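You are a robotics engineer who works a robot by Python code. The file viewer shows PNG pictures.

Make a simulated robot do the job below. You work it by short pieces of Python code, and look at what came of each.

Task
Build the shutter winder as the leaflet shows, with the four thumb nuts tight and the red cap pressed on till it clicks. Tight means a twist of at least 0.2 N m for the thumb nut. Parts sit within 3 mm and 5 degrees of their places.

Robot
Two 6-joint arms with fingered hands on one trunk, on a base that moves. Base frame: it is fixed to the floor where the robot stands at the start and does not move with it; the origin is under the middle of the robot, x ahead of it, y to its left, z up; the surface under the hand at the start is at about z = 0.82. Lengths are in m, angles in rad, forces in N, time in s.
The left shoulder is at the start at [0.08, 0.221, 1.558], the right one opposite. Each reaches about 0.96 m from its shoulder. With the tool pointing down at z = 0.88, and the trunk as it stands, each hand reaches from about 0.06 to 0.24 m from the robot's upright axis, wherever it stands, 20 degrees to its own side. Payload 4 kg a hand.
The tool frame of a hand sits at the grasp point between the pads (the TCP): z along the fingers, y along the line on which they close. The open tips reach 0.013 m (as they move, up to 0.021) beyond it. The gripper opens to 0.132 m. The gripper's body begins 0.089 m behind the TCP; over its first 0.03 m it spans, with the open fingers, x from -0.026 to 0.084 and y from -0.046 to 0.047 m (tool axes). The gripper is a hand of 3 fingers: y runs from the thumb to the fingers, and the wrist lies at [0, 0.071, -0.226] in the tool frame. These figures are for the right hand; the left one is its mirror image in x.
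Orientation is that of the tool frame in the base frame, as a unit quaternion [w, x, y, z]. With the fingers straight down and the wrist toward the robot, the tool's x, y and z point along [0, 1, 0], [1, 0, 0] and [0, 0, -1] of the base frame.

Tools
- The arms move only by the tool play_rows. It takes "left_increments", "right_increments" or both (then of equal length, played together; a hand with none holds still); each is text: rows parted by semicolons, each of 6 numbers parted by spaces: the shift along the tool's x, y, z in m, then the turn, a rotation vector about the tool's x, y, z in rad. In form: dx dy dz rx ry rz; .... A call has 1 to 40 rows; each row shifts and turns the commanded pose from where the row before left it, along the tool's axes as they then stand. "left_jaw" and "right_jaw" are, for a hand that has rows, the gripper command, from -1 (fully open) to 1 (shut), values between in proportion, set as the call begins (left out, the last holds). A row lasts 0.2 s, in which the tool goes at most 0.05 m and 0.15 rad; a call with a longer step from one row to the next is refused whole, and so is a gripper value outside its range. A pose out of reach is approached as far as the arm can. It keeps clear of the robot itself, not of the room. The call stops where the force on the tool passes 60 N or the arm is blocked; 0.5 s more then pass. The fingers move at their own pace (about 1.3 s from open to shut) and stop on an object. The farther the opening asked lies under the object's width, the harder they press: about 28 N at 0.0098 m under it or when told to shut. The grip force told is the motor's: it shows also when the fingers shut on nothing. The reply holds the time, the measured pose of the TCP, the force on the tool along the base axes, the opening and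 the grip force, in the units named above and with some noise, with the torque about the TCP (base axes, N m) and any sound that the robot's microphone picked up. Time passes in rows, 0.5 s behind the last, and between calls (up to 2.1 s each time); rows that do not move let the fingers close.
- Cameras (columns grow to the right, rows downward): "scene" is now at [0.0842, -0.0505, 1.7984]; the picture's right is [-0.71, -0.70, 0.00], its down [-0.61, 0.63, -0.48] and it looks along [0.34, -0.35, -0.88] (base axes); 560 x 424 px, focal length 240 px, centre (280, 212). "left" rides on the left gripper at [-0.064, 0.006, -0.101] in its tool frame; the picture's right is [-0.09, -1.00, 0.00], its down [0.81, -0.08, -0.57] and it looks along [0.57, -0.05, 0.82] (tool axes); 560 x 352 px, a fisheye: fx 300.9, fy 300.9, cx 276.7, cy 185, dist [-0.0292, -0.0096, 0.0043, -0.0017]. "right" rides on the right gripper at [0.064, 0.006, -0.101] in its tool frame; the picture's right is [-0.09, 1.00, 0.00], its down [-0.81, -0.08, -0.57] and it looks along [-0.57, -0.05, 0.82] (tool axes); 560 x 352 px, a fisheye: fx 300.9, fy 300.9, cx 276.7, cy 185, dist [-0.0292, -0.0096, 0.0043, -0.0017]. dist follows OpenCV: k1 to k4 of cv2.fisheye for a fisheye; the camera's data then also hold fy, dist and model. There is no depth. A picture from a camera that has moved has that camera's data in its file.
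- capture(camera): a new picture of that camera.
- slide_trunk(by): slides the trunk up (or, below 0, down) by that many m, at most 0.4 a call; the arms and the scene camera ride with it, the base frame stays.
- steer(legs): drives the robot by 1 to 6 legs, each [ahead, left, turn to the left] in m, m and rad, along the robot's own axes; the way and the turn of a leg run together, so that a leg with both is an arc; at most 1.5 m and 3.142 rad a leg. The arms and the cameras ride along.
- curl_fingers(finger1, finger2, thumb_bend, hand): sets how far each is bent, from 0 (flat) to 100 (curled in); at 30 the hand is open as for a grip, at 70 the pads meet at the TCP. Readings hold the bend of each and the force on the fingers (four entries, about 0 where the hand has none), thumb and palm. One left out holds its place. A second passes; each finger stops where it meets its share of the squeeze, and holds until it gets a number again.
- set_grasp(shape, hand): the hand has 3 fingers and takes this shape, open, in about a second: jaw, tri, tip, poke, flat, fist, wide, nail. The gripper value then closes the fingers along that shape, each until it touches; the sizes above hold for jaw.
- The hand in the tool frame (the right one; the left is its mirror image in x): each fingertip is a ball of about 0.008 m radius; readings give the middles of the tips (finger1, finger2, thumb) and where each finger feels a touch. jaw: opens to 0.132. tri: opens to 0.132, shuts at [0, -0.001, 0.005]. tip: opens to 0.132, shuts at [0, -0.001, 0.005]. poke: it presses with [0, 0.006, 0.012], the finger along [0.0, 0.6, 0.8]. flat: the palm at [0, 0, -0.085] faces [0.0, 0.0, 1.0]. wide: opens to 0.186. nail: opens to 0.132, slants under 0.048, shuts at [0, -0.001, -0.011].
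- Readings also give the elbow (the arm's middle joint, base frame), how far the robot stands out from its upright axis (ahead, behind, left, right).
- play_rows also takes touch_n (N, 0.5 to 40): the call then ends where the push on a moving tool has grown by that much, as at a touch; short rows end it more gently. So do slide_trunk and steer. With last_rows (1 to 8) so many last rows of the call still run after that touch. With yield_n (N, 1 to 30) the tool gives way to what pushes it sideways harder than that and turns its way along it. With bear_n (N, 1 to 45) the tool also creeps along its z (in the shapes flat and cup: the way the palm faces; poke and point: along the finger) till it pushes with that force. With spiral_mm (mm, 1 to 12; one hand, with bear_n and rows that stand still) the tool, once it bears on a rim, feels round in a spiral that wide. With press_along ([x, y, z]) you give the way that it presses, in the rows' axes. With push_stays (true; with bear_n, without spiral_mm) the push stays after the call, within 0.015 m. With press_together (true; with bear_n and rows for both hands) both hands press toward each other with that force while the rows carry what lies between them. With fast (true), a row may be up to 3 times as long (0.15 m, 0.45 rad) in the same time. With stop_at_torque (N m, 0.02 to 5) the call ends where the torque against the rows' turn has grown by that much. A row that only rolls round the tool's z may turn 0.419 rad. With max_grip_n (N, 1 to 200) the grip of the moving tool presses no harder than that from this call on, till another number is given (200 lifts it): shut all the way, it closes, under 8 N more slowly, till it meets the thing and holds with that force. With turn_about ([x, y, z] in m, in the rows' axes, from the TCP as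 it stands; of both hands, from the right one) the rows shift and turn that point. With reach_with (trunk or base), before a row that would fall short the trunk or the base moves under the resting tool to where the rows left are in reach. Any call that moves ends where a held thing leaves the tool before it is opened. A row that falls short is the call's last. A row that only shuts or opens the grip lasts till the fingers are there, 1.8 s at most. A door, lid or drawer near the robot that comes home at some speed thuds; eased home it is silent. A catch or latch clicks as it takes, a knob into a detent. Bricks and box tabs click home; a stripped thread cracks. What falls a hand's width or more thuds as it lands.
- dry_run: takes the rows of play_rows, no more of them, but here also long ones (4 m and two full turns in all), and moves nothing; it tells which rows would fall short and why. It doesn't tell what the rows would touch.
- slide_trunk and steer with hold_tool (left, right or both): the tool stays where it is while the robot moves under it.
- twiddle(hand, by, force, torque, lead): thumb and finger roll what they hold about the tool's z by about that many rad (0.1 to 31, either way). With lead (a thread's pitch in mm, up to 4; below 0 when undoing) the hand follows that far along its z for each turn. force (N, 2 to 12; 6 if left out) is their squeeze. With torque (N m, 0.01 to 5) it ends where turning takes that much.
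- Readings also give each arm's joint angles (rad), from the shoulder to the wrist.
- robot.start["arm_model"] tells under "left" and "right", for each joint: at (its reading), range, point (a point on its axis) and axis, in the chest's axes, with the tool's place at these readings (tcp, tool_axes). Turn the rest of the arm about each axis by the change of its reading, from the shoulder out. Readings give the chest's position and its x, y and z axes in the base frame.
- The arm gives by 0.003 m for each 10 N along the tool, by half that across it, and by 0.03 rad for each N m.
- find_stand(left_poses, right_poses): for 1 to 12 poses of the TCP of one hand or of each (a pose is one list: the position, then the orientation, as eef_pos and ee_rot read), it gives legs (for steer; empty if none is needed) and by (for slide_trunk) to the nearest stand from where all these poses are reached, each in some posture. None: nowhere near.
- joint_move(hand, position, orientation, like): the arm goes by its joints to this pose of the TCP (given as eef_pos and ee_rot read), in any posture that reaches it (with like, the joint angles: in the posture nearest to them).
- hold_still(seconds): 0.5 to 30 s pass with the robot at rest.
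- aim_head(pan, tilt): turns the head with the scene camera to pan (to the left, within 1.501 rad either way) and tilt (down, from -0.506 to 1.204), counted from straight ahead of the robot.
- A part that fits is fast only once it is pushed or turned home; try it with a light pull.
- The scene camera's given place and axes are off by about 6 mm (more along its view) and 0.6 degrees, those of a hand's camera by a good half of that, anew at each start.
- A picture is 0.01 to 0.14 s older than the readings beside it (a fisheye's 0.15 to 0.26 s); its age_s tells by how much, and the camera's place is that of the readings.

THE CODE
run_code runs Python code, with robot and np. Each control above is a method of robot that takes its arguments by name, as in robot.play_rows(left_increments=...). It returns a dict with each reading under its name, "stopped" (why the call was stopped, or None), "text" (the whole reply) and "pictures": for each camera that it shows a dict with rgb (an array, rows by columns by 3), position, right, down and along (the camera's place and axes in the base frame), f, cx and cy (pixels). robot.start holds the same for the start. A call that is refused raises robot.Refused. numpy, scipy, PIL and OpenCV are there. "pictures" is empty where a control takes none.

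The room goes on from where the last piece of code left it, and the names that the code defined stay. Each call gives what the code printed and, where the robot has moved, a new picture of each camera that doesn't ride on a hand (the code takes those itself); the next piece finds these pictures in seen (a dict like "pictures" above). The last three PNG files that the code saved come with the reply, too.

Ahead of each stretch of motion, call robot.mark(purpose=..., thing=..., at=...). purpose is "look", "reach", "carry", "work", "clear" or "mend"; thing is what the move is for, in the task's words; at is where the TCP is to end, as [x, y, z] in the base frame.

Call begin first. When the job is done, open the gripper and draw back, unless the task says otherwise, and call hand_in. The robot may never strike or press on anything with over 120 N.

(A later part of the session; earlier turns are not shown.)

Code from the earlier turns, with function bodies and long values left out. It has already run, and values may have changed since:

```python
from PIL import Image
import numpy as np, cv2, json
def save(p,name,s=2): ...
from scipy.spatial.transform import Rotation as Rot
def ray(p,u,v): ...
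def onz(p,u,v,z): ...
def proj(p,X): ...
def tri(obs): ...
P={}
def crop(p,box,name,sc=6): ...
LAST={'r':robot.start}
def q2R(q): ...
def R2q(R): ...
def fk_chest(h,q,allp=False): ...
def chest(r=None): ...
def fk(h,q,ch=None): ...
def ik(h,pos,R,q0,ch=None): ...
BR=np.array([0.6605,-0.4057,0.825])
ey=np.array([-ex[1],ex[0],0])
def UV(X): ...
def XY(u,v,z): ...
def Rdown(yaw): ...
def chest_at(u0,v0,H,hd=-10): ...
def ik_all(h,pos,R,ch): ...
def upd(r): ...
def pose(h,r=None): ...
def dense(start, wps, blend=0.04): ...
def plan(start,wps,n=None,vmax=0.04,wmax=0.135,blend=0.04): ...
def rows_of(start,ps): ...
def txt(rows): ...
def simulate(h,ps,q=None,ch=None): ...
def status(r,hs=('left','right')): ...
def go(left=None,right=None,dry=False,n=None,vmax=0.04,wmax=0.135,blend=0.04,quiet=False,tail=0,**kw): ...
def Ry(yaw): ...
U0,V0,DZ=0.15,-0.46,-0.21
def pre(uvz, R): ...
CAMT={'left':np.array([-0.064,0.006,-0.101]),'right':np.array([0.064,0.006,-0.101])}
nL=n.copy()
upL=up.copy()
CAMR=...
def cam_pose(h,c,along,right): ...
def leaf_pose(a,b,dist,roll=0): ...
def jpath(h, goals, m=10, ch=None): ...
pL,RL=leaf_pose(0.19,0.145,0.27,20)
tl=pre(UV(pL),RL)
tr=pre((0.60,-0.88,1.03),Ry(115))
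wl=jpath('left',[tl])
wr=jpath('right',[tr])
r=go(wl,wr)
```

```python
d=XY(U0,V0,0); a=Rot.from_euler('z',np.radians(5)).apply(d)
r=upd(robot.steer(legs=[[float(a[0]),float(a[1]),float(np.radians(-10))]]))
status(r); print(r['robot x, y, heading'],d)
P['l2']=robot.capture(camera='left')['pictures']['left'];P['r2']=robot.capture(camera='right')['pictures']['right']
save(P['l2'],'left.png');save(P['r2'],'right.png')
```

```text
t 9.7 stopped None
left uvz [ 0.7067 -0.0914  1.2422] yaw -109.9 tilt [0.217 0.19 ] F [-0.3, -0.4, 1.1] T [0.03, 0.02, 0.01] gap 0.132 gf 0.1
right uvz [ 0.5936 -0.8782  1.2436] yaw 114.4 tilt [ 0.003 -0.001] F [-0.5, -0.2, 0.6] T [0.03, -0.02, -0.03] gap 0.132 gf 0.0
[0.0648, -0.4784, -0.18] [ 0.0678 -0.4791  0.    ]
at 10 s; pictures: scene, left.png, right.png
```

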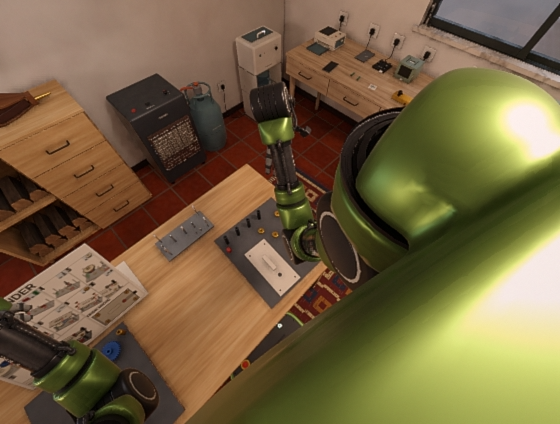

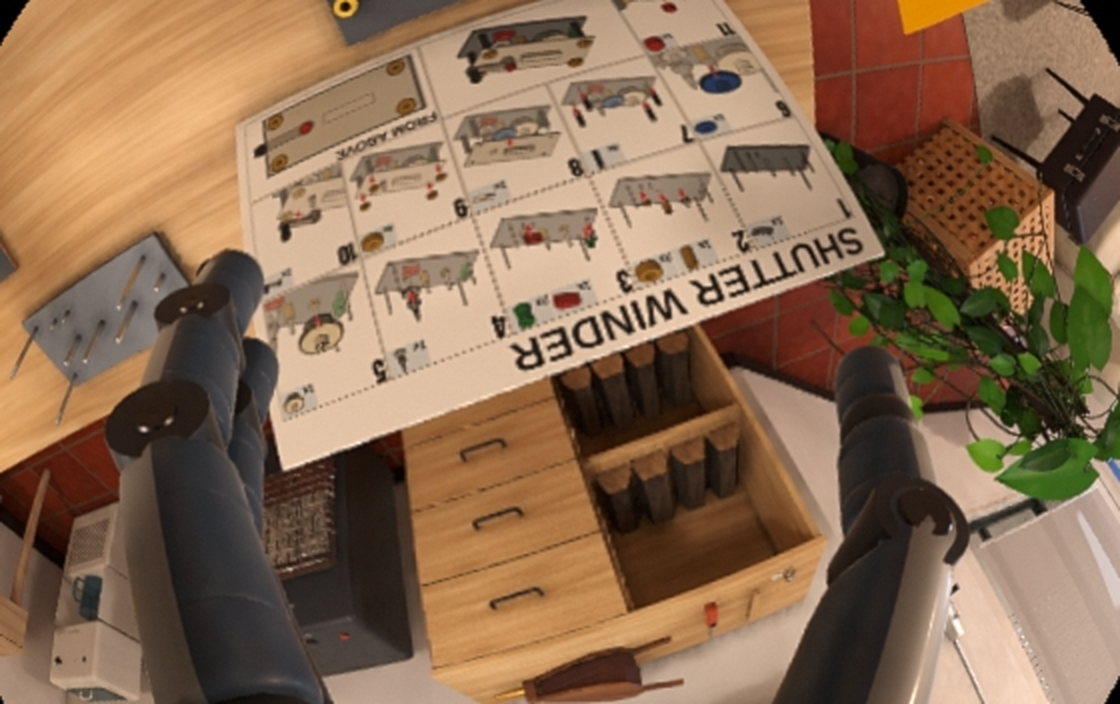

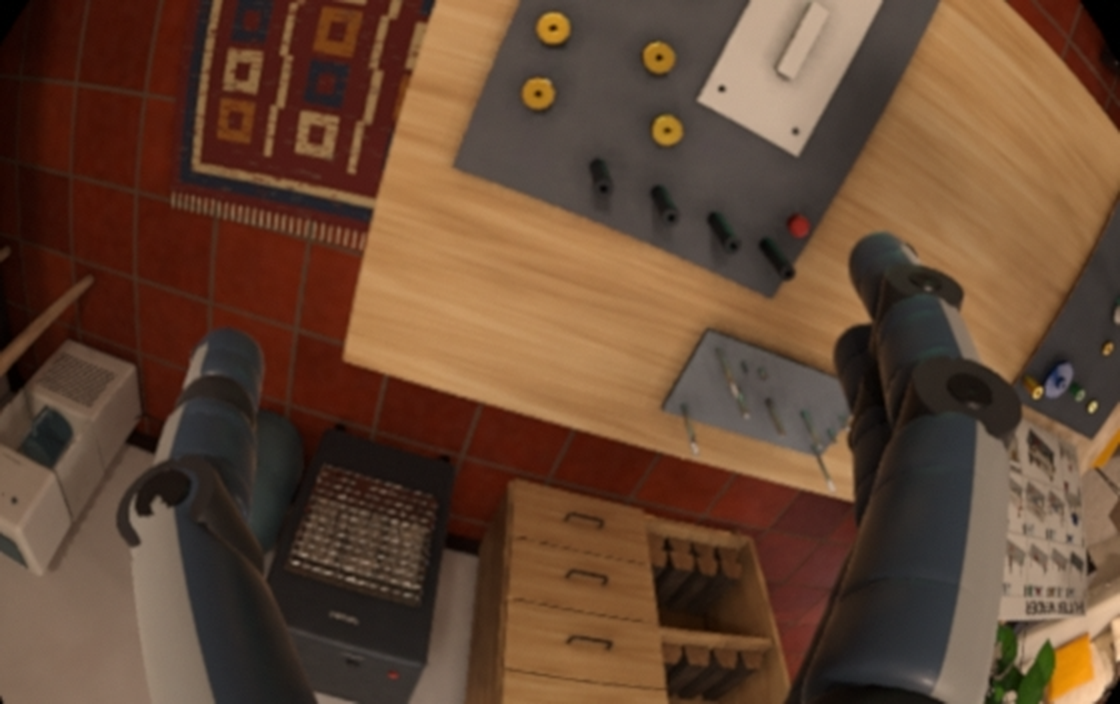

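```python
r=upd(robot.slide_trunk(by=-0.21)); status(r); print(r['chest position'],r['robot x, y, heading'])
def cap(c,n=1):
    ps=[robot.capture(camera=c)['pictures'][c] for _ in range(n)]
    p=dict(ps[-1]); p['rgb']=np.mean([q['rgb'].astype(np.float32) for q in ps],0).round().astype(np.uint8)
    for k in ('position','right','down','along'): p[k]=np.mean([q[k] for q in ps],0)
    return p
P['l3']=cap('left',4);P['r3']=cap('right',4)
def rect(p,O,a,b,w,h,res,interp=cv2.INTER_CUBIC):
    # image of plane: O top-left, a right, b down
    xs=np.arange(int(w/res))*res; ys=np.arange(int(h/res))*res
    X=O[None,None,:]+xs[None,:,None]*a+ys[:,None,None]*b
    uv=proj(p,X.reshape(-1,3)).reshape(len(ys),len(xs),2).astype(np.float32)
    return cv2.remap(p['rgb'],uv[...,0],uv[...,1],interp)
def leaf(p,name,a0=0.46,a1=-0.01,b0=0.30,b1=-0.01,res=0.0003):
    im=rect(p,BR+ey*a0+upL*b0,-ey,-upL,a0-a1,b0-b1,res); Image.fromarray(im).save(name)
leaf(P['l3'],'leaf.png'); save(P['r3'],'right.png'); save(P['l3'],'left.png')
```

```text
t 13.0 stopped None
left uvz [ 0.7064 -0.0915  1.0327] yaw -109.9 tilt [0.215 0.19 ] F [-0.6, 0.2, -0.4] T [0.0, 0.02, 0.01] gap 0.132 gf 0.0
right uvz [ 0.5922 -0.8772  1.0345] yaw 114.4 tilt [ 0.001 -0.002] F [0.6, -0.8, -0.1] T [0.01, 0.01, 0.01] gap 0.132 gf 0.0
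[0.0715, -0.4608, 1.3526] [0.0648, -0.4783, -0.18]
at 13 s; pictures: scene, leaf.png, right.png, left.png
```

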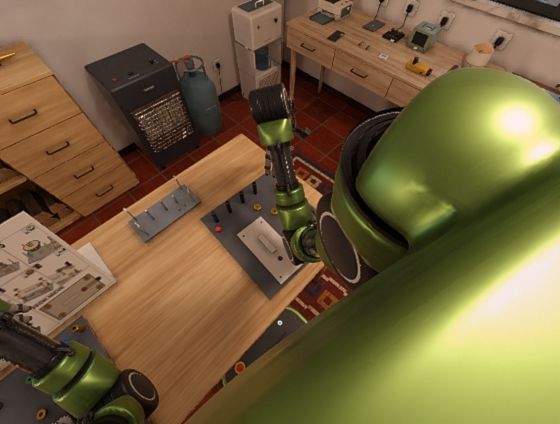

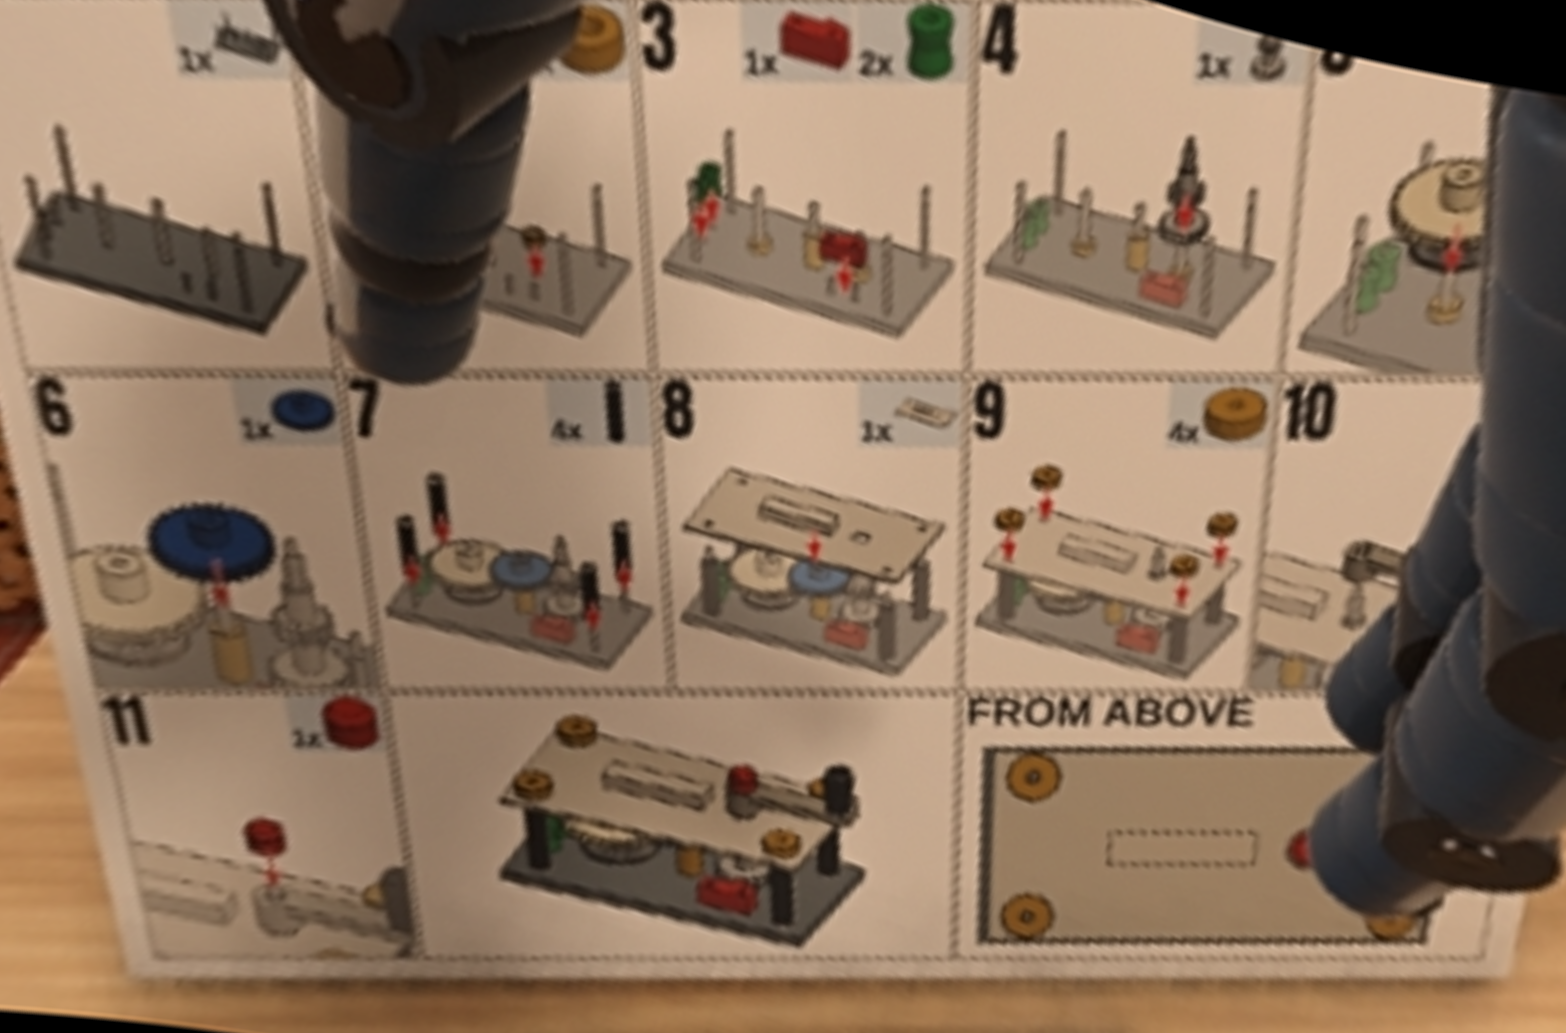

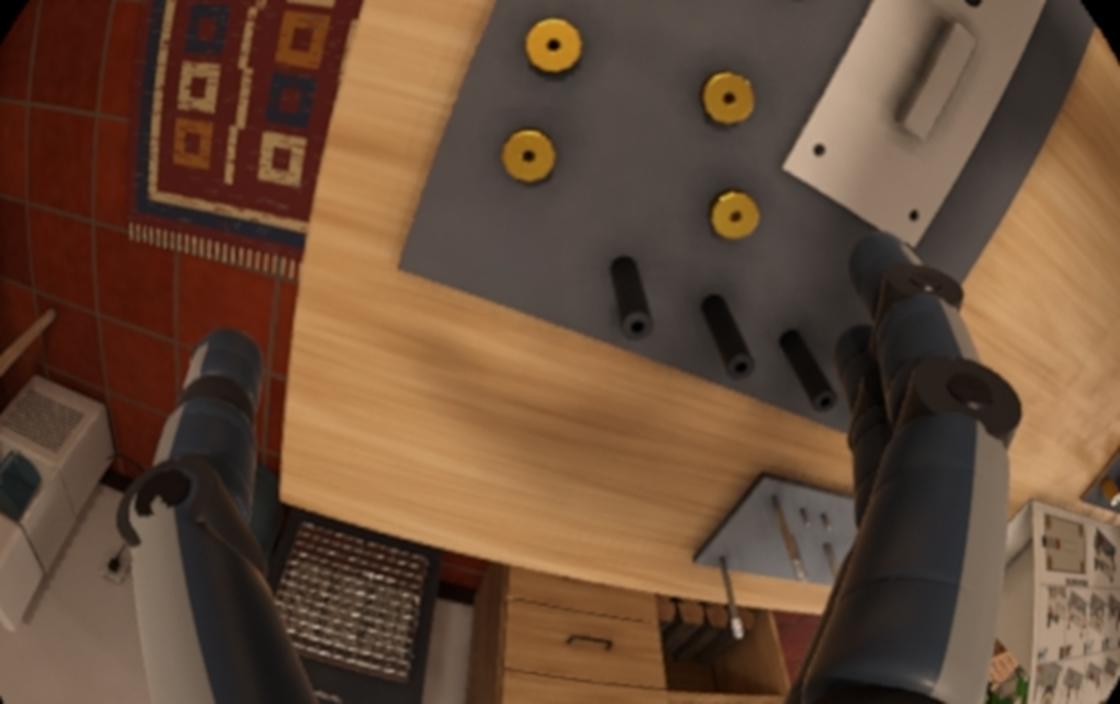

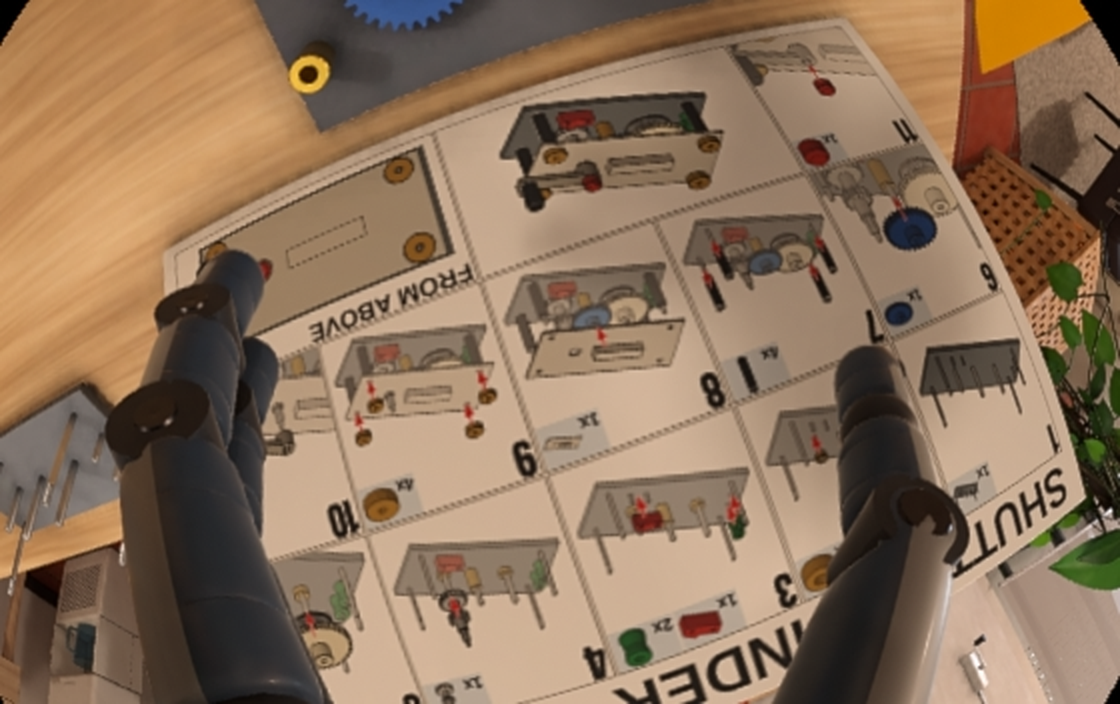

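```python
TLx=tri([(P['l2'],884/2,258/2),(P['r1'],762/2,690/2),(P['scene0'],115.3,181.3)]);print(TLx)
TRx=tri([(P['l2'],283/2,468/2),(P['r1'],385/2,600/2),(P['scene0'],216.5,133.5)]);print(TRx)
BRx=tri([(P['l2'],236/2,125/2),(P['r1'],490/2,296/2),(P['l3'],163/2,250/2),(P['right0'],695/2,503/2)]);print(BRx)
BLx=tri([(P['r1'],797/2,443/2),(P['l3'],845/2,18/2)]);print(BLx)
for x in (TLx,TRx,BRx,BLx): print(UV(x[0]))
BR=BRx[0]; eyL=(TLx[0]-TRx[0]); W_=np.linalg.norm(eyL); eyL/=W_
upL=TRx[0]-BR; upL-=eyL*(upL@eyL); H_=np.linalg.norm(upL); upL/=H_; nL=np.cross(upL,eyL); nL*=np.sign(nL[2]); print(W_,H_,nL,(pose('left')[0]-BR)@nL)
def leaf(p,name,a0=0.46,a1=-0.01,b0=0.32,b1=-0.01,res=0.0003):
    im=rect(p,BR+eyL*a0+upL*b0,-eyL,-upL,a0-a1,b0-b1,res); Image.fromarray(im).save(name)
P['l2b']=P['l2']
leaf(P['l2'],'a.png');leaf(P['l3'],'b.png')
```

```text
(array([ 0.8993, -0.0061,  1.0769]), [array([ 1.9, -4.5]), array([-0.5, -1.8]), array([-0.7, -2.4])])
(array([ 0.8148, -0.4245,  1.0839]), [array([ 1.5, -1.5]), array([ 3.2, -1.7]), array([ 0.8, -2. ])])
(array([ 0.6664, -0.4021,  0.827 ]), [array([-1.9, -1.2]), array([ 1. , -0.7]), array([-1.3,  0.7]), array([ 5.8, -1.4])])
(array([0.7597, 0.038 , 0.7891]), [array([0., 0.]), array([-0. ,  0.1])])
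[0.8867 0.1502 1.0769]
[ 0.8761 -0.2765  1.0839]
[ 0.7261 -0.2803  0.827 ]
[0.7416 0.1693 0.7891]
0.42693782674759845 0.2974668383774765 [-0.8451  0.1791  0.5037] 0.1262439098324554
at 13 s; pictures: a.png, b.png
```

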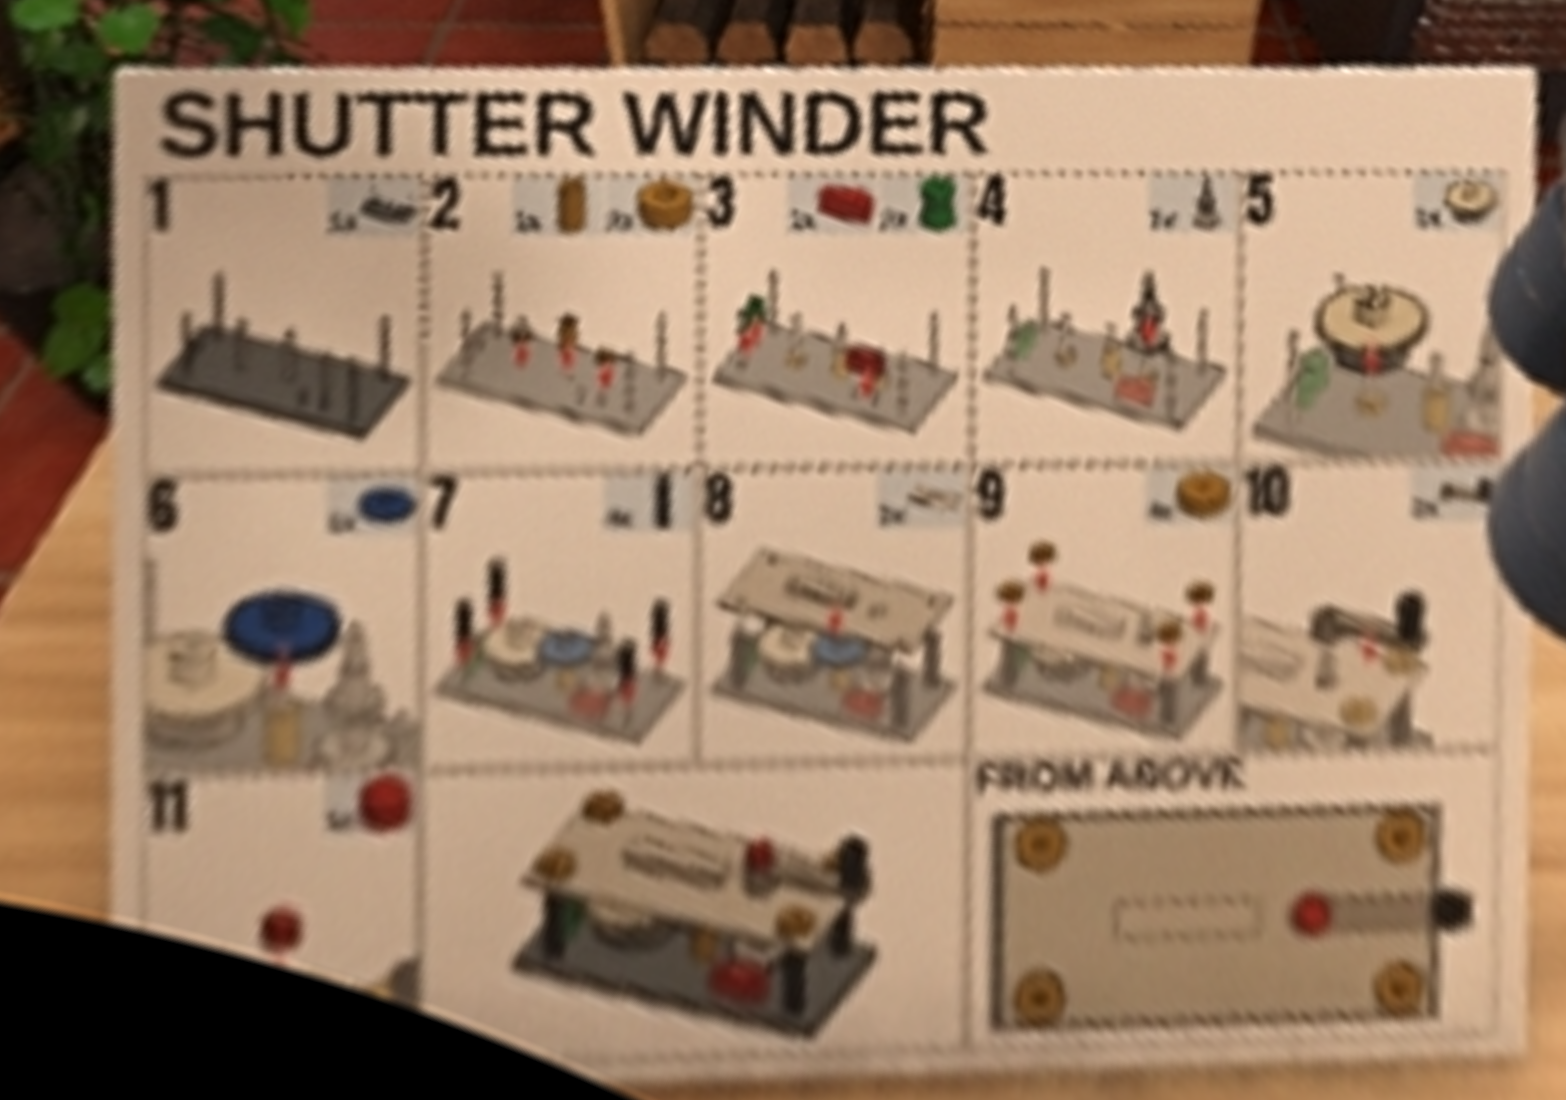

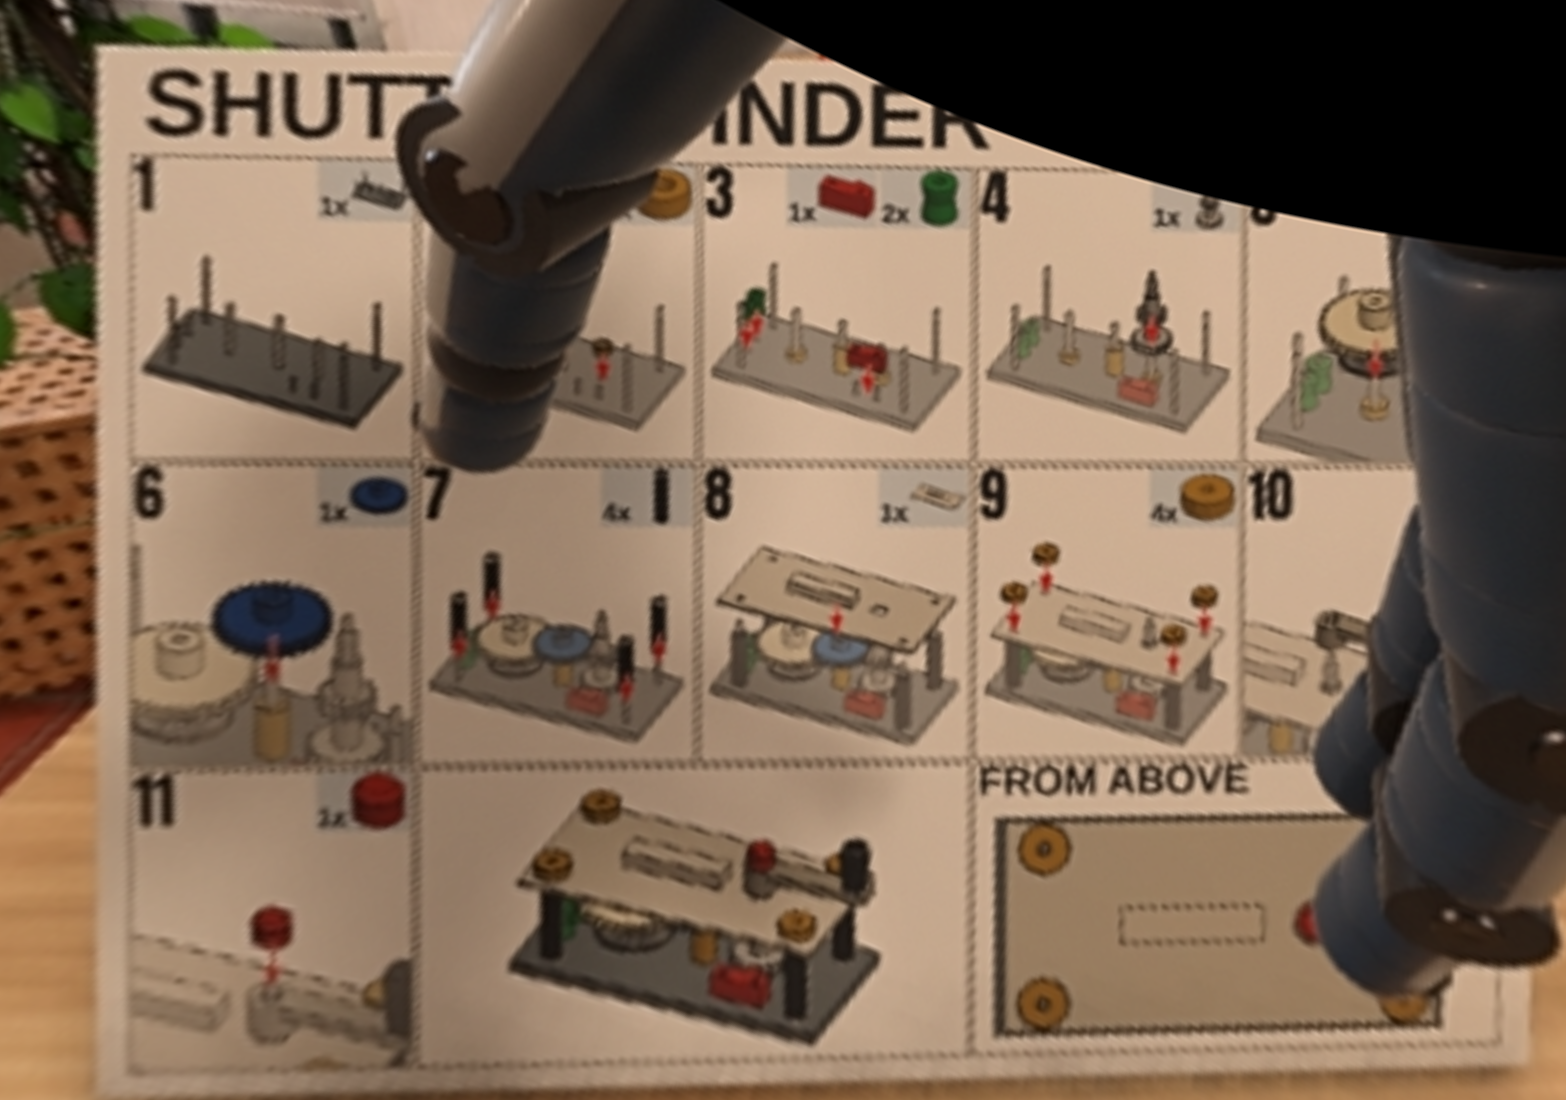

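```python
P['l3']=cap('left',8)
leaf(P['l3'],'a.png',0.25,0.08,0.28,0.16,0.00012)
leaf(P['l3'],'b.png',0.32,0.18,0.10,0.0,0.00012)
crop(P['left0'],(340,15,500,130),'c.png',8)
```

```text
at 13 s; pictures: a.png, b.png, c.png
```

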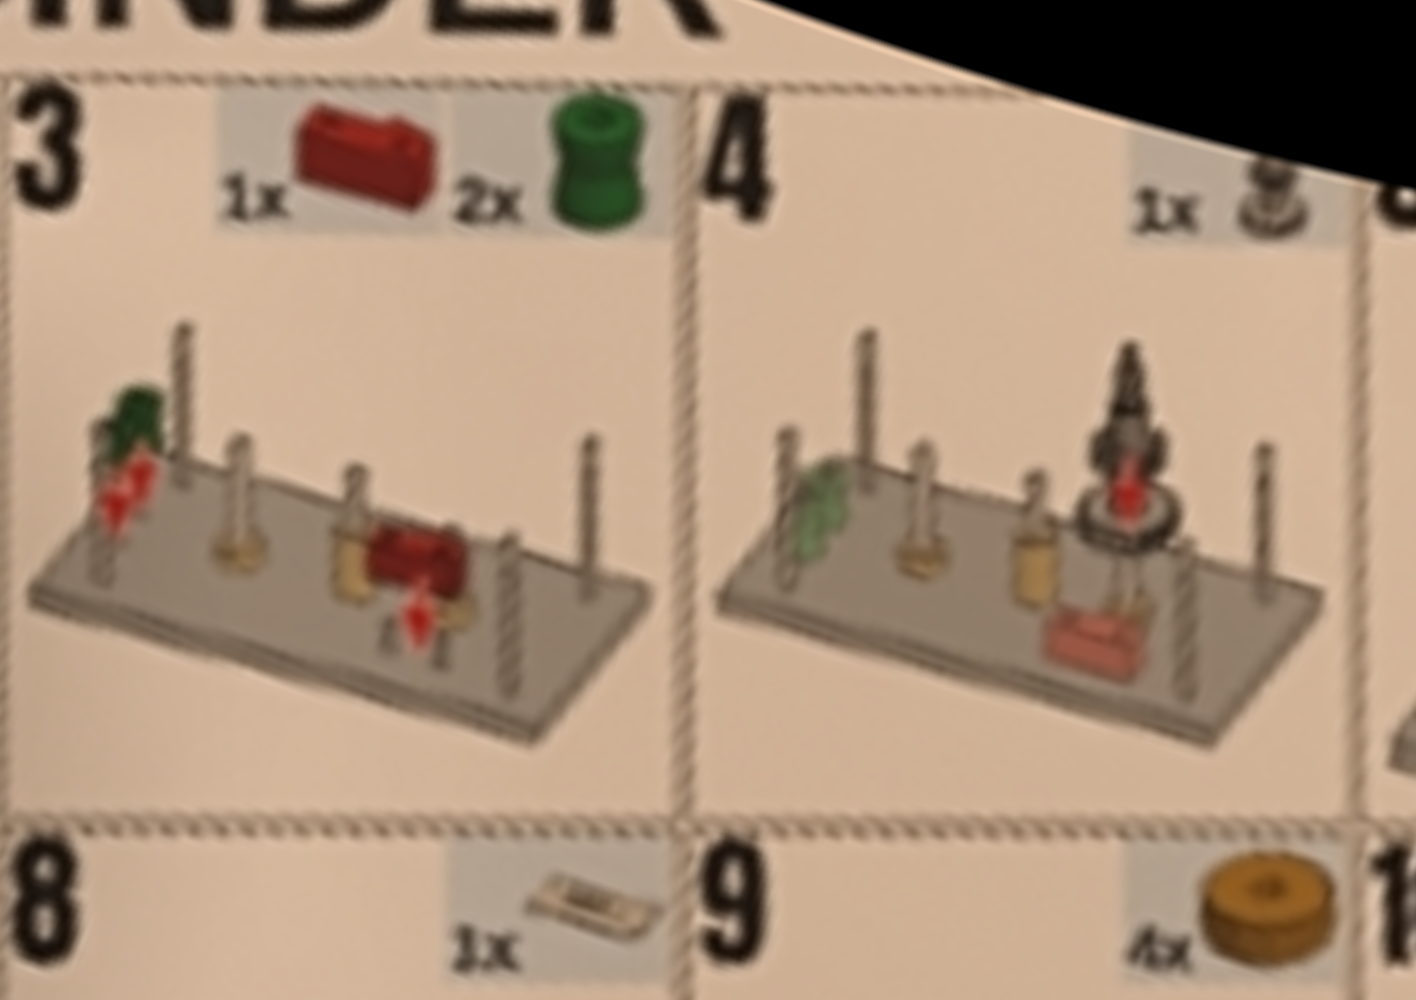

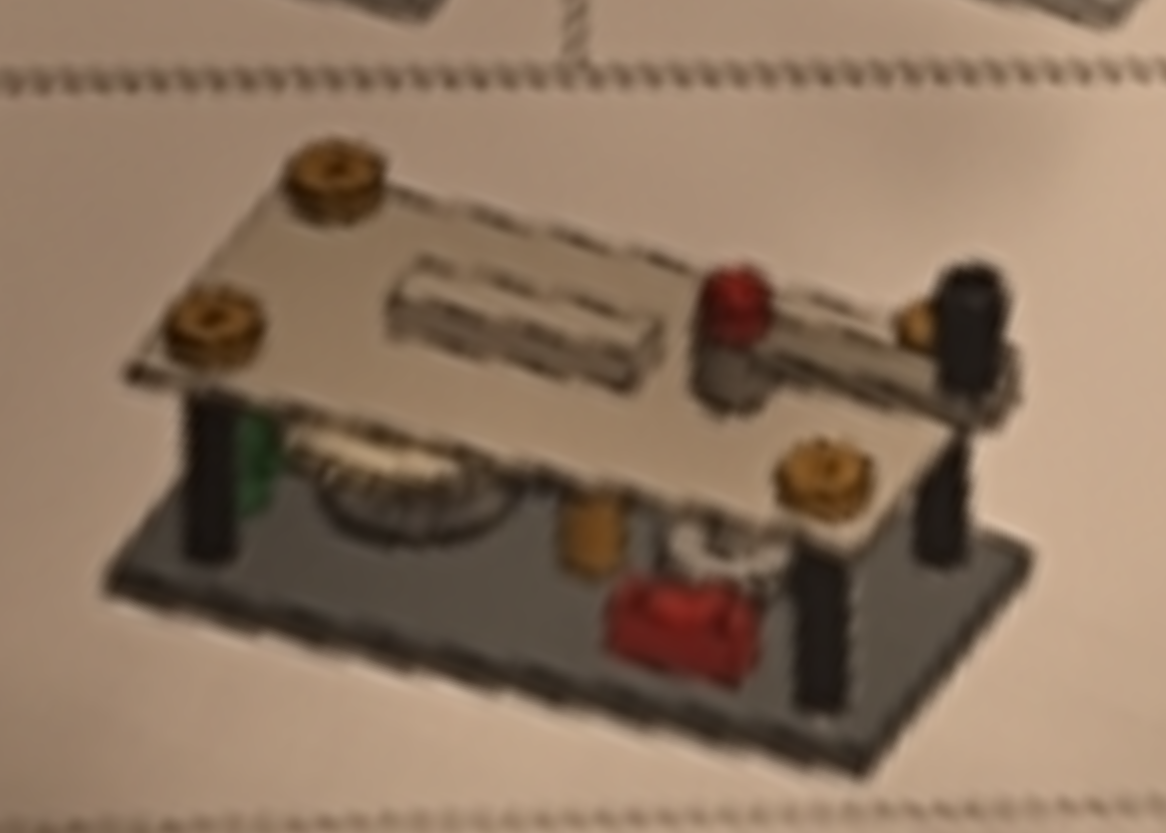

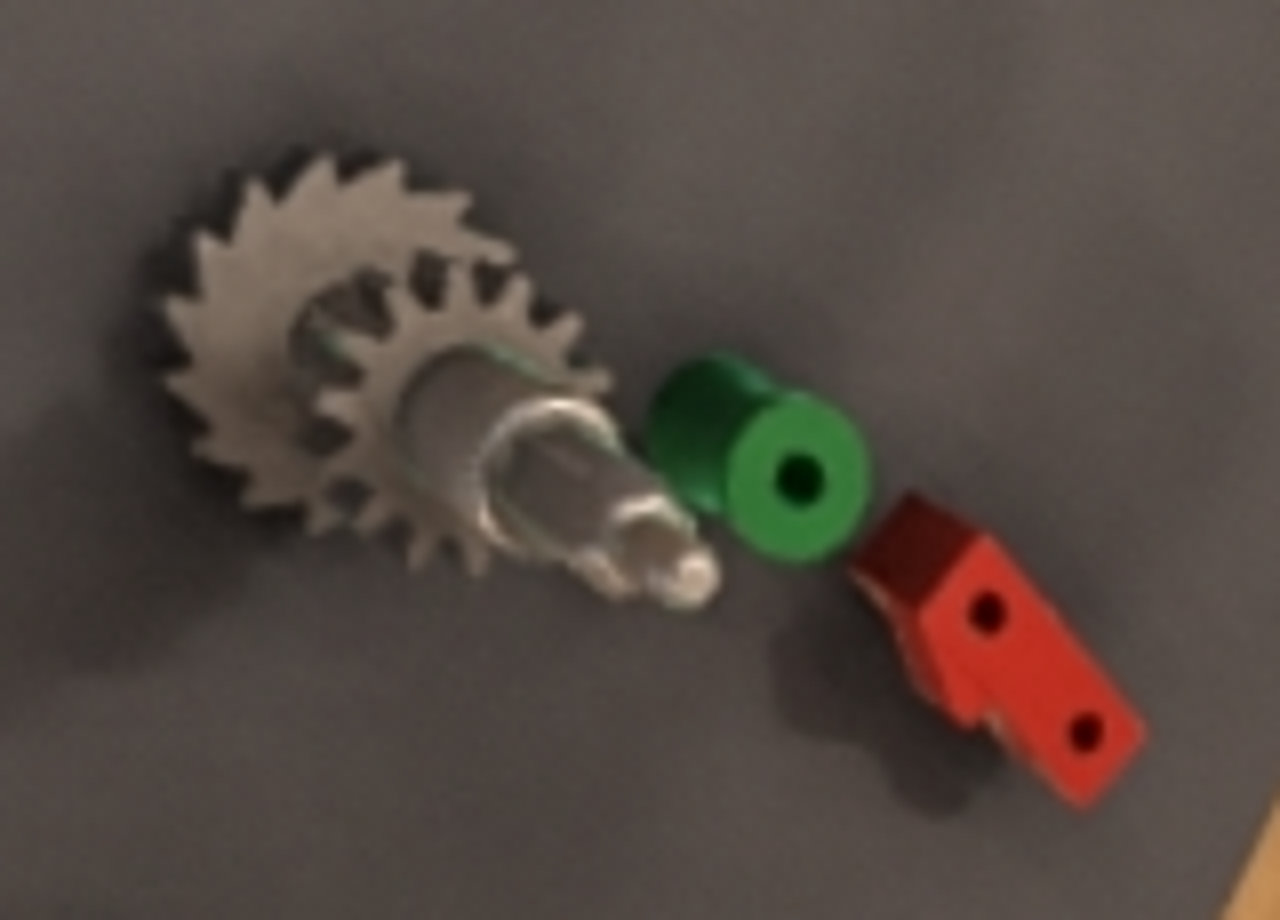

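```python
def hole(p,u,v,r=None,ch=None):
    # centroid of dark blob near (u,v)
    g=p['rgb'].astype(float); g=g.max(2) if ch is None else g[...,ch]
    r=r or 5
    for _ in range(3):
        yy,xx=np.mgrid[0:g.shape[0],0:g.shape[1]]; d=np.hypot(xx-u,yy-v); m=d<=r
        lo=g[m].min(); hi=np.median(g[(d>r-1)&(d<=r+0.7)]); w=np.clip((hi*0.7+lo*0.3-g)/(0.4*(hi-lo)+1e-6),0,1)*m
        u=(w*xx).sum()/w.sum(); v=(w*yy).sum()/w.sum()
    return float(u),float(v)
CAMOF={'left0':'left','right0':'right'}
def camname(k): return 'left' if k[0]=='l' else ('right' if k[0]=='r' else 'scene')
OBS=[]  # (pic, point, u, v)
def add(k,name,u,v,r=None):
    if r: u,v=hole(P[k],u,v,r)
    OBS[:]=[o for o in OBS if not(o[0]==k and o[1]==name)]
    OBS.append((k,name,u,v)); return u,v
for k,l_ in dict(left0=[('green1',414,46,7),('w2',615,125,7),('w1',373,226,7),('white',698,402,7),('green2',880,150,6),('pawlA',927,183,4),('pawlB',951,213,4)],
  right0=[('blue',576,152,10),('bush',640,316,9),('green2',72,25,5)],
  r1=[('bush',642,325,3),('blue',703,327,3.5),('green1',759,355,3),('w1',806,386,3),('w2',817,294,3.5),('green2',867,196,3)],
  l1=[('white',36,168,3),('w2',17,240,3),('w1',100,292,3),('green1',40,316,3)],
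  l2=[('bush',345,6,3.5)],l3=[('bush',310,74,7)],
  r2=[('n1',553,28,3.5),('n2',538,93,3.5),('n3',658,58,3.5),('n4',667,130,3.5),('cA',722,89,4),('cB',795,131,4)],
  r3=[('n1',553,45,6),('n2',529,156,6),('n3',728,98,6),('n4',735,216,6),('cA',819,150,6),('cB',913,215,6)]).items():
    for nme,u,v,rr in l_: add(k,nme,u/2-0.5,v/2-0.5,rr)
for nme in sorted(set(o[1] for o in OBS)):
    ob=[(P[k],u,v) for k,n_,u,v in OBS if n_==nme]
    if len(ob)>1:
        X,res=tri(ob); print(nme,UV(X),res)
ps=[robot.capture(camera='left') for _ in range(8)]
print(np.std([q['pictures']['left']['position'] for q in ps],0),np.std([q['pictures']['left']['along'] for q in ps],0),ps[0].keys())
```

```text
blue [ 0.6374 -0.0966  0.8616] [array([4.7, 2.4]), array([ 1.4, -1. ])]
bush [ 0.6688 -0.1498  0.8613] [array([ 9.1, -1. ]), array([ 0.8, -0.3]), array([-1.9, -1.5]), array([-1.6, -1.1])]
cA [ 0.5466 -0.7485  0.8458] [array([0., 0.]), array([ 0., -0.])]
cB [ 0.5528 -0.6689  0.8413] [array([0., 0.]), array([ 0., -0.])]
green1 [ 0.6395 -0.0117  0.8414] [array([-5.2, -0.2]), array([ 1.1, -1.7]), array([-0.3,  0.2])]
green2 [ 0.4389 -0.0351  0.8546] [array([-0.2, -3.5]), array([ 1.2, -1.1]), array([1.6, 0.2])]
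n1 [ 0.5474 -0.8952  0.8901] [array([ 0.7, -0. ]), array([-1.3,  0. ])]
n2 [ 0.606  -0.8878  0.8507] [array([0.7, 0.1]), array([-1.2, -0.2])]
n3 [ 0.5423 -0.8103  0.8615] [array([0., 0.]), array([ 0., -0.])]
n4 [ 0.5974 -0.7798  0.8567] [array([ 0.3, -0.2]), array([-0.4,  0.3])]
w1 [0.6457 0.0736 0.8349] [array([-5.4, -1.8]), array([ 1.4, -0.8]), array([-0.4, -0.9])]
w2 [0.5519 0.0017 0.8355] [array([-5.6, -2.4]), array([ 1.3, -0.3]), array([-0.9, -0.9])]
white [0.4829 0.1012 0.8793] [array([-4. ,  0.2]), array([-1.4, -1.1])]
[0. 0. 0.] [0. 0. 0.] dict_keys(['stopped', 'text', 'taken', 'pictures'])
at 13 s; pictures: none, as the robot has not moved
```

```python
from PIL import ImageDraw
def zoom(p,box,name,sc=8,pts=None,step=10,gamma=1.0,lines=None):
    x0,y0,x1,y1=[int(round(b)) for b in box]
    a=np.array(Image.fromarray(p['rgb']).crop((x0,y0,x1,y1)).resize(((x1-x0)*sc,(y1-y0)*sc),Image.BICUBIC)).astype(float)
    im=Image.fromarray((255*(a/255)**gamma).astype(np.uint8)); d=ImageDraw.Draw(im)
    f=lambda u,v:((u-x0+0.5)*sc,(v-y0+0.5)*sc)
    if step:
      for x in range((x0//step+1)*step,x1,step):
        X=f(x,0)[0]; d.line([X,0,X,8],fill=(0,255,255)); d.text((X+2,8),str(x),fill=(0,255,255))
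      for y in range((y0//step+1)*step,y1,step):
        Y=f(0,y)[1]; d.line([0,Y,8,Y],fill=(0,255,255)); d.text((10,Y-5),str(y),fill=(0,255,255))
    for L in lines or []:
        d.line([f(*q) for q in L],fill=(0,255,0),width=1)
    for q in pts or []:
        X,Y=f(q[0],q[1]); d.line([X-5,Y,X+5,Y],fill=(255,0,255)); d.line([X,Y-5,X,Y+5],fill=(255,0,255))
        if len(q)>2: d.text((X+4,Y+3),str(q[2]),fill=(255,0,255))
    if name: im.save(name)
    return im
zoom(P['r1'],(50,85,190,205),'a.png',8)
zoom(P['l2'],(0,105,120,225),'b.png',8)
zoom(P['r2'],(320,150,440,260),'c.png',8)
```

```text
at 13 s; pictures: a.png, b.png, c.png
```

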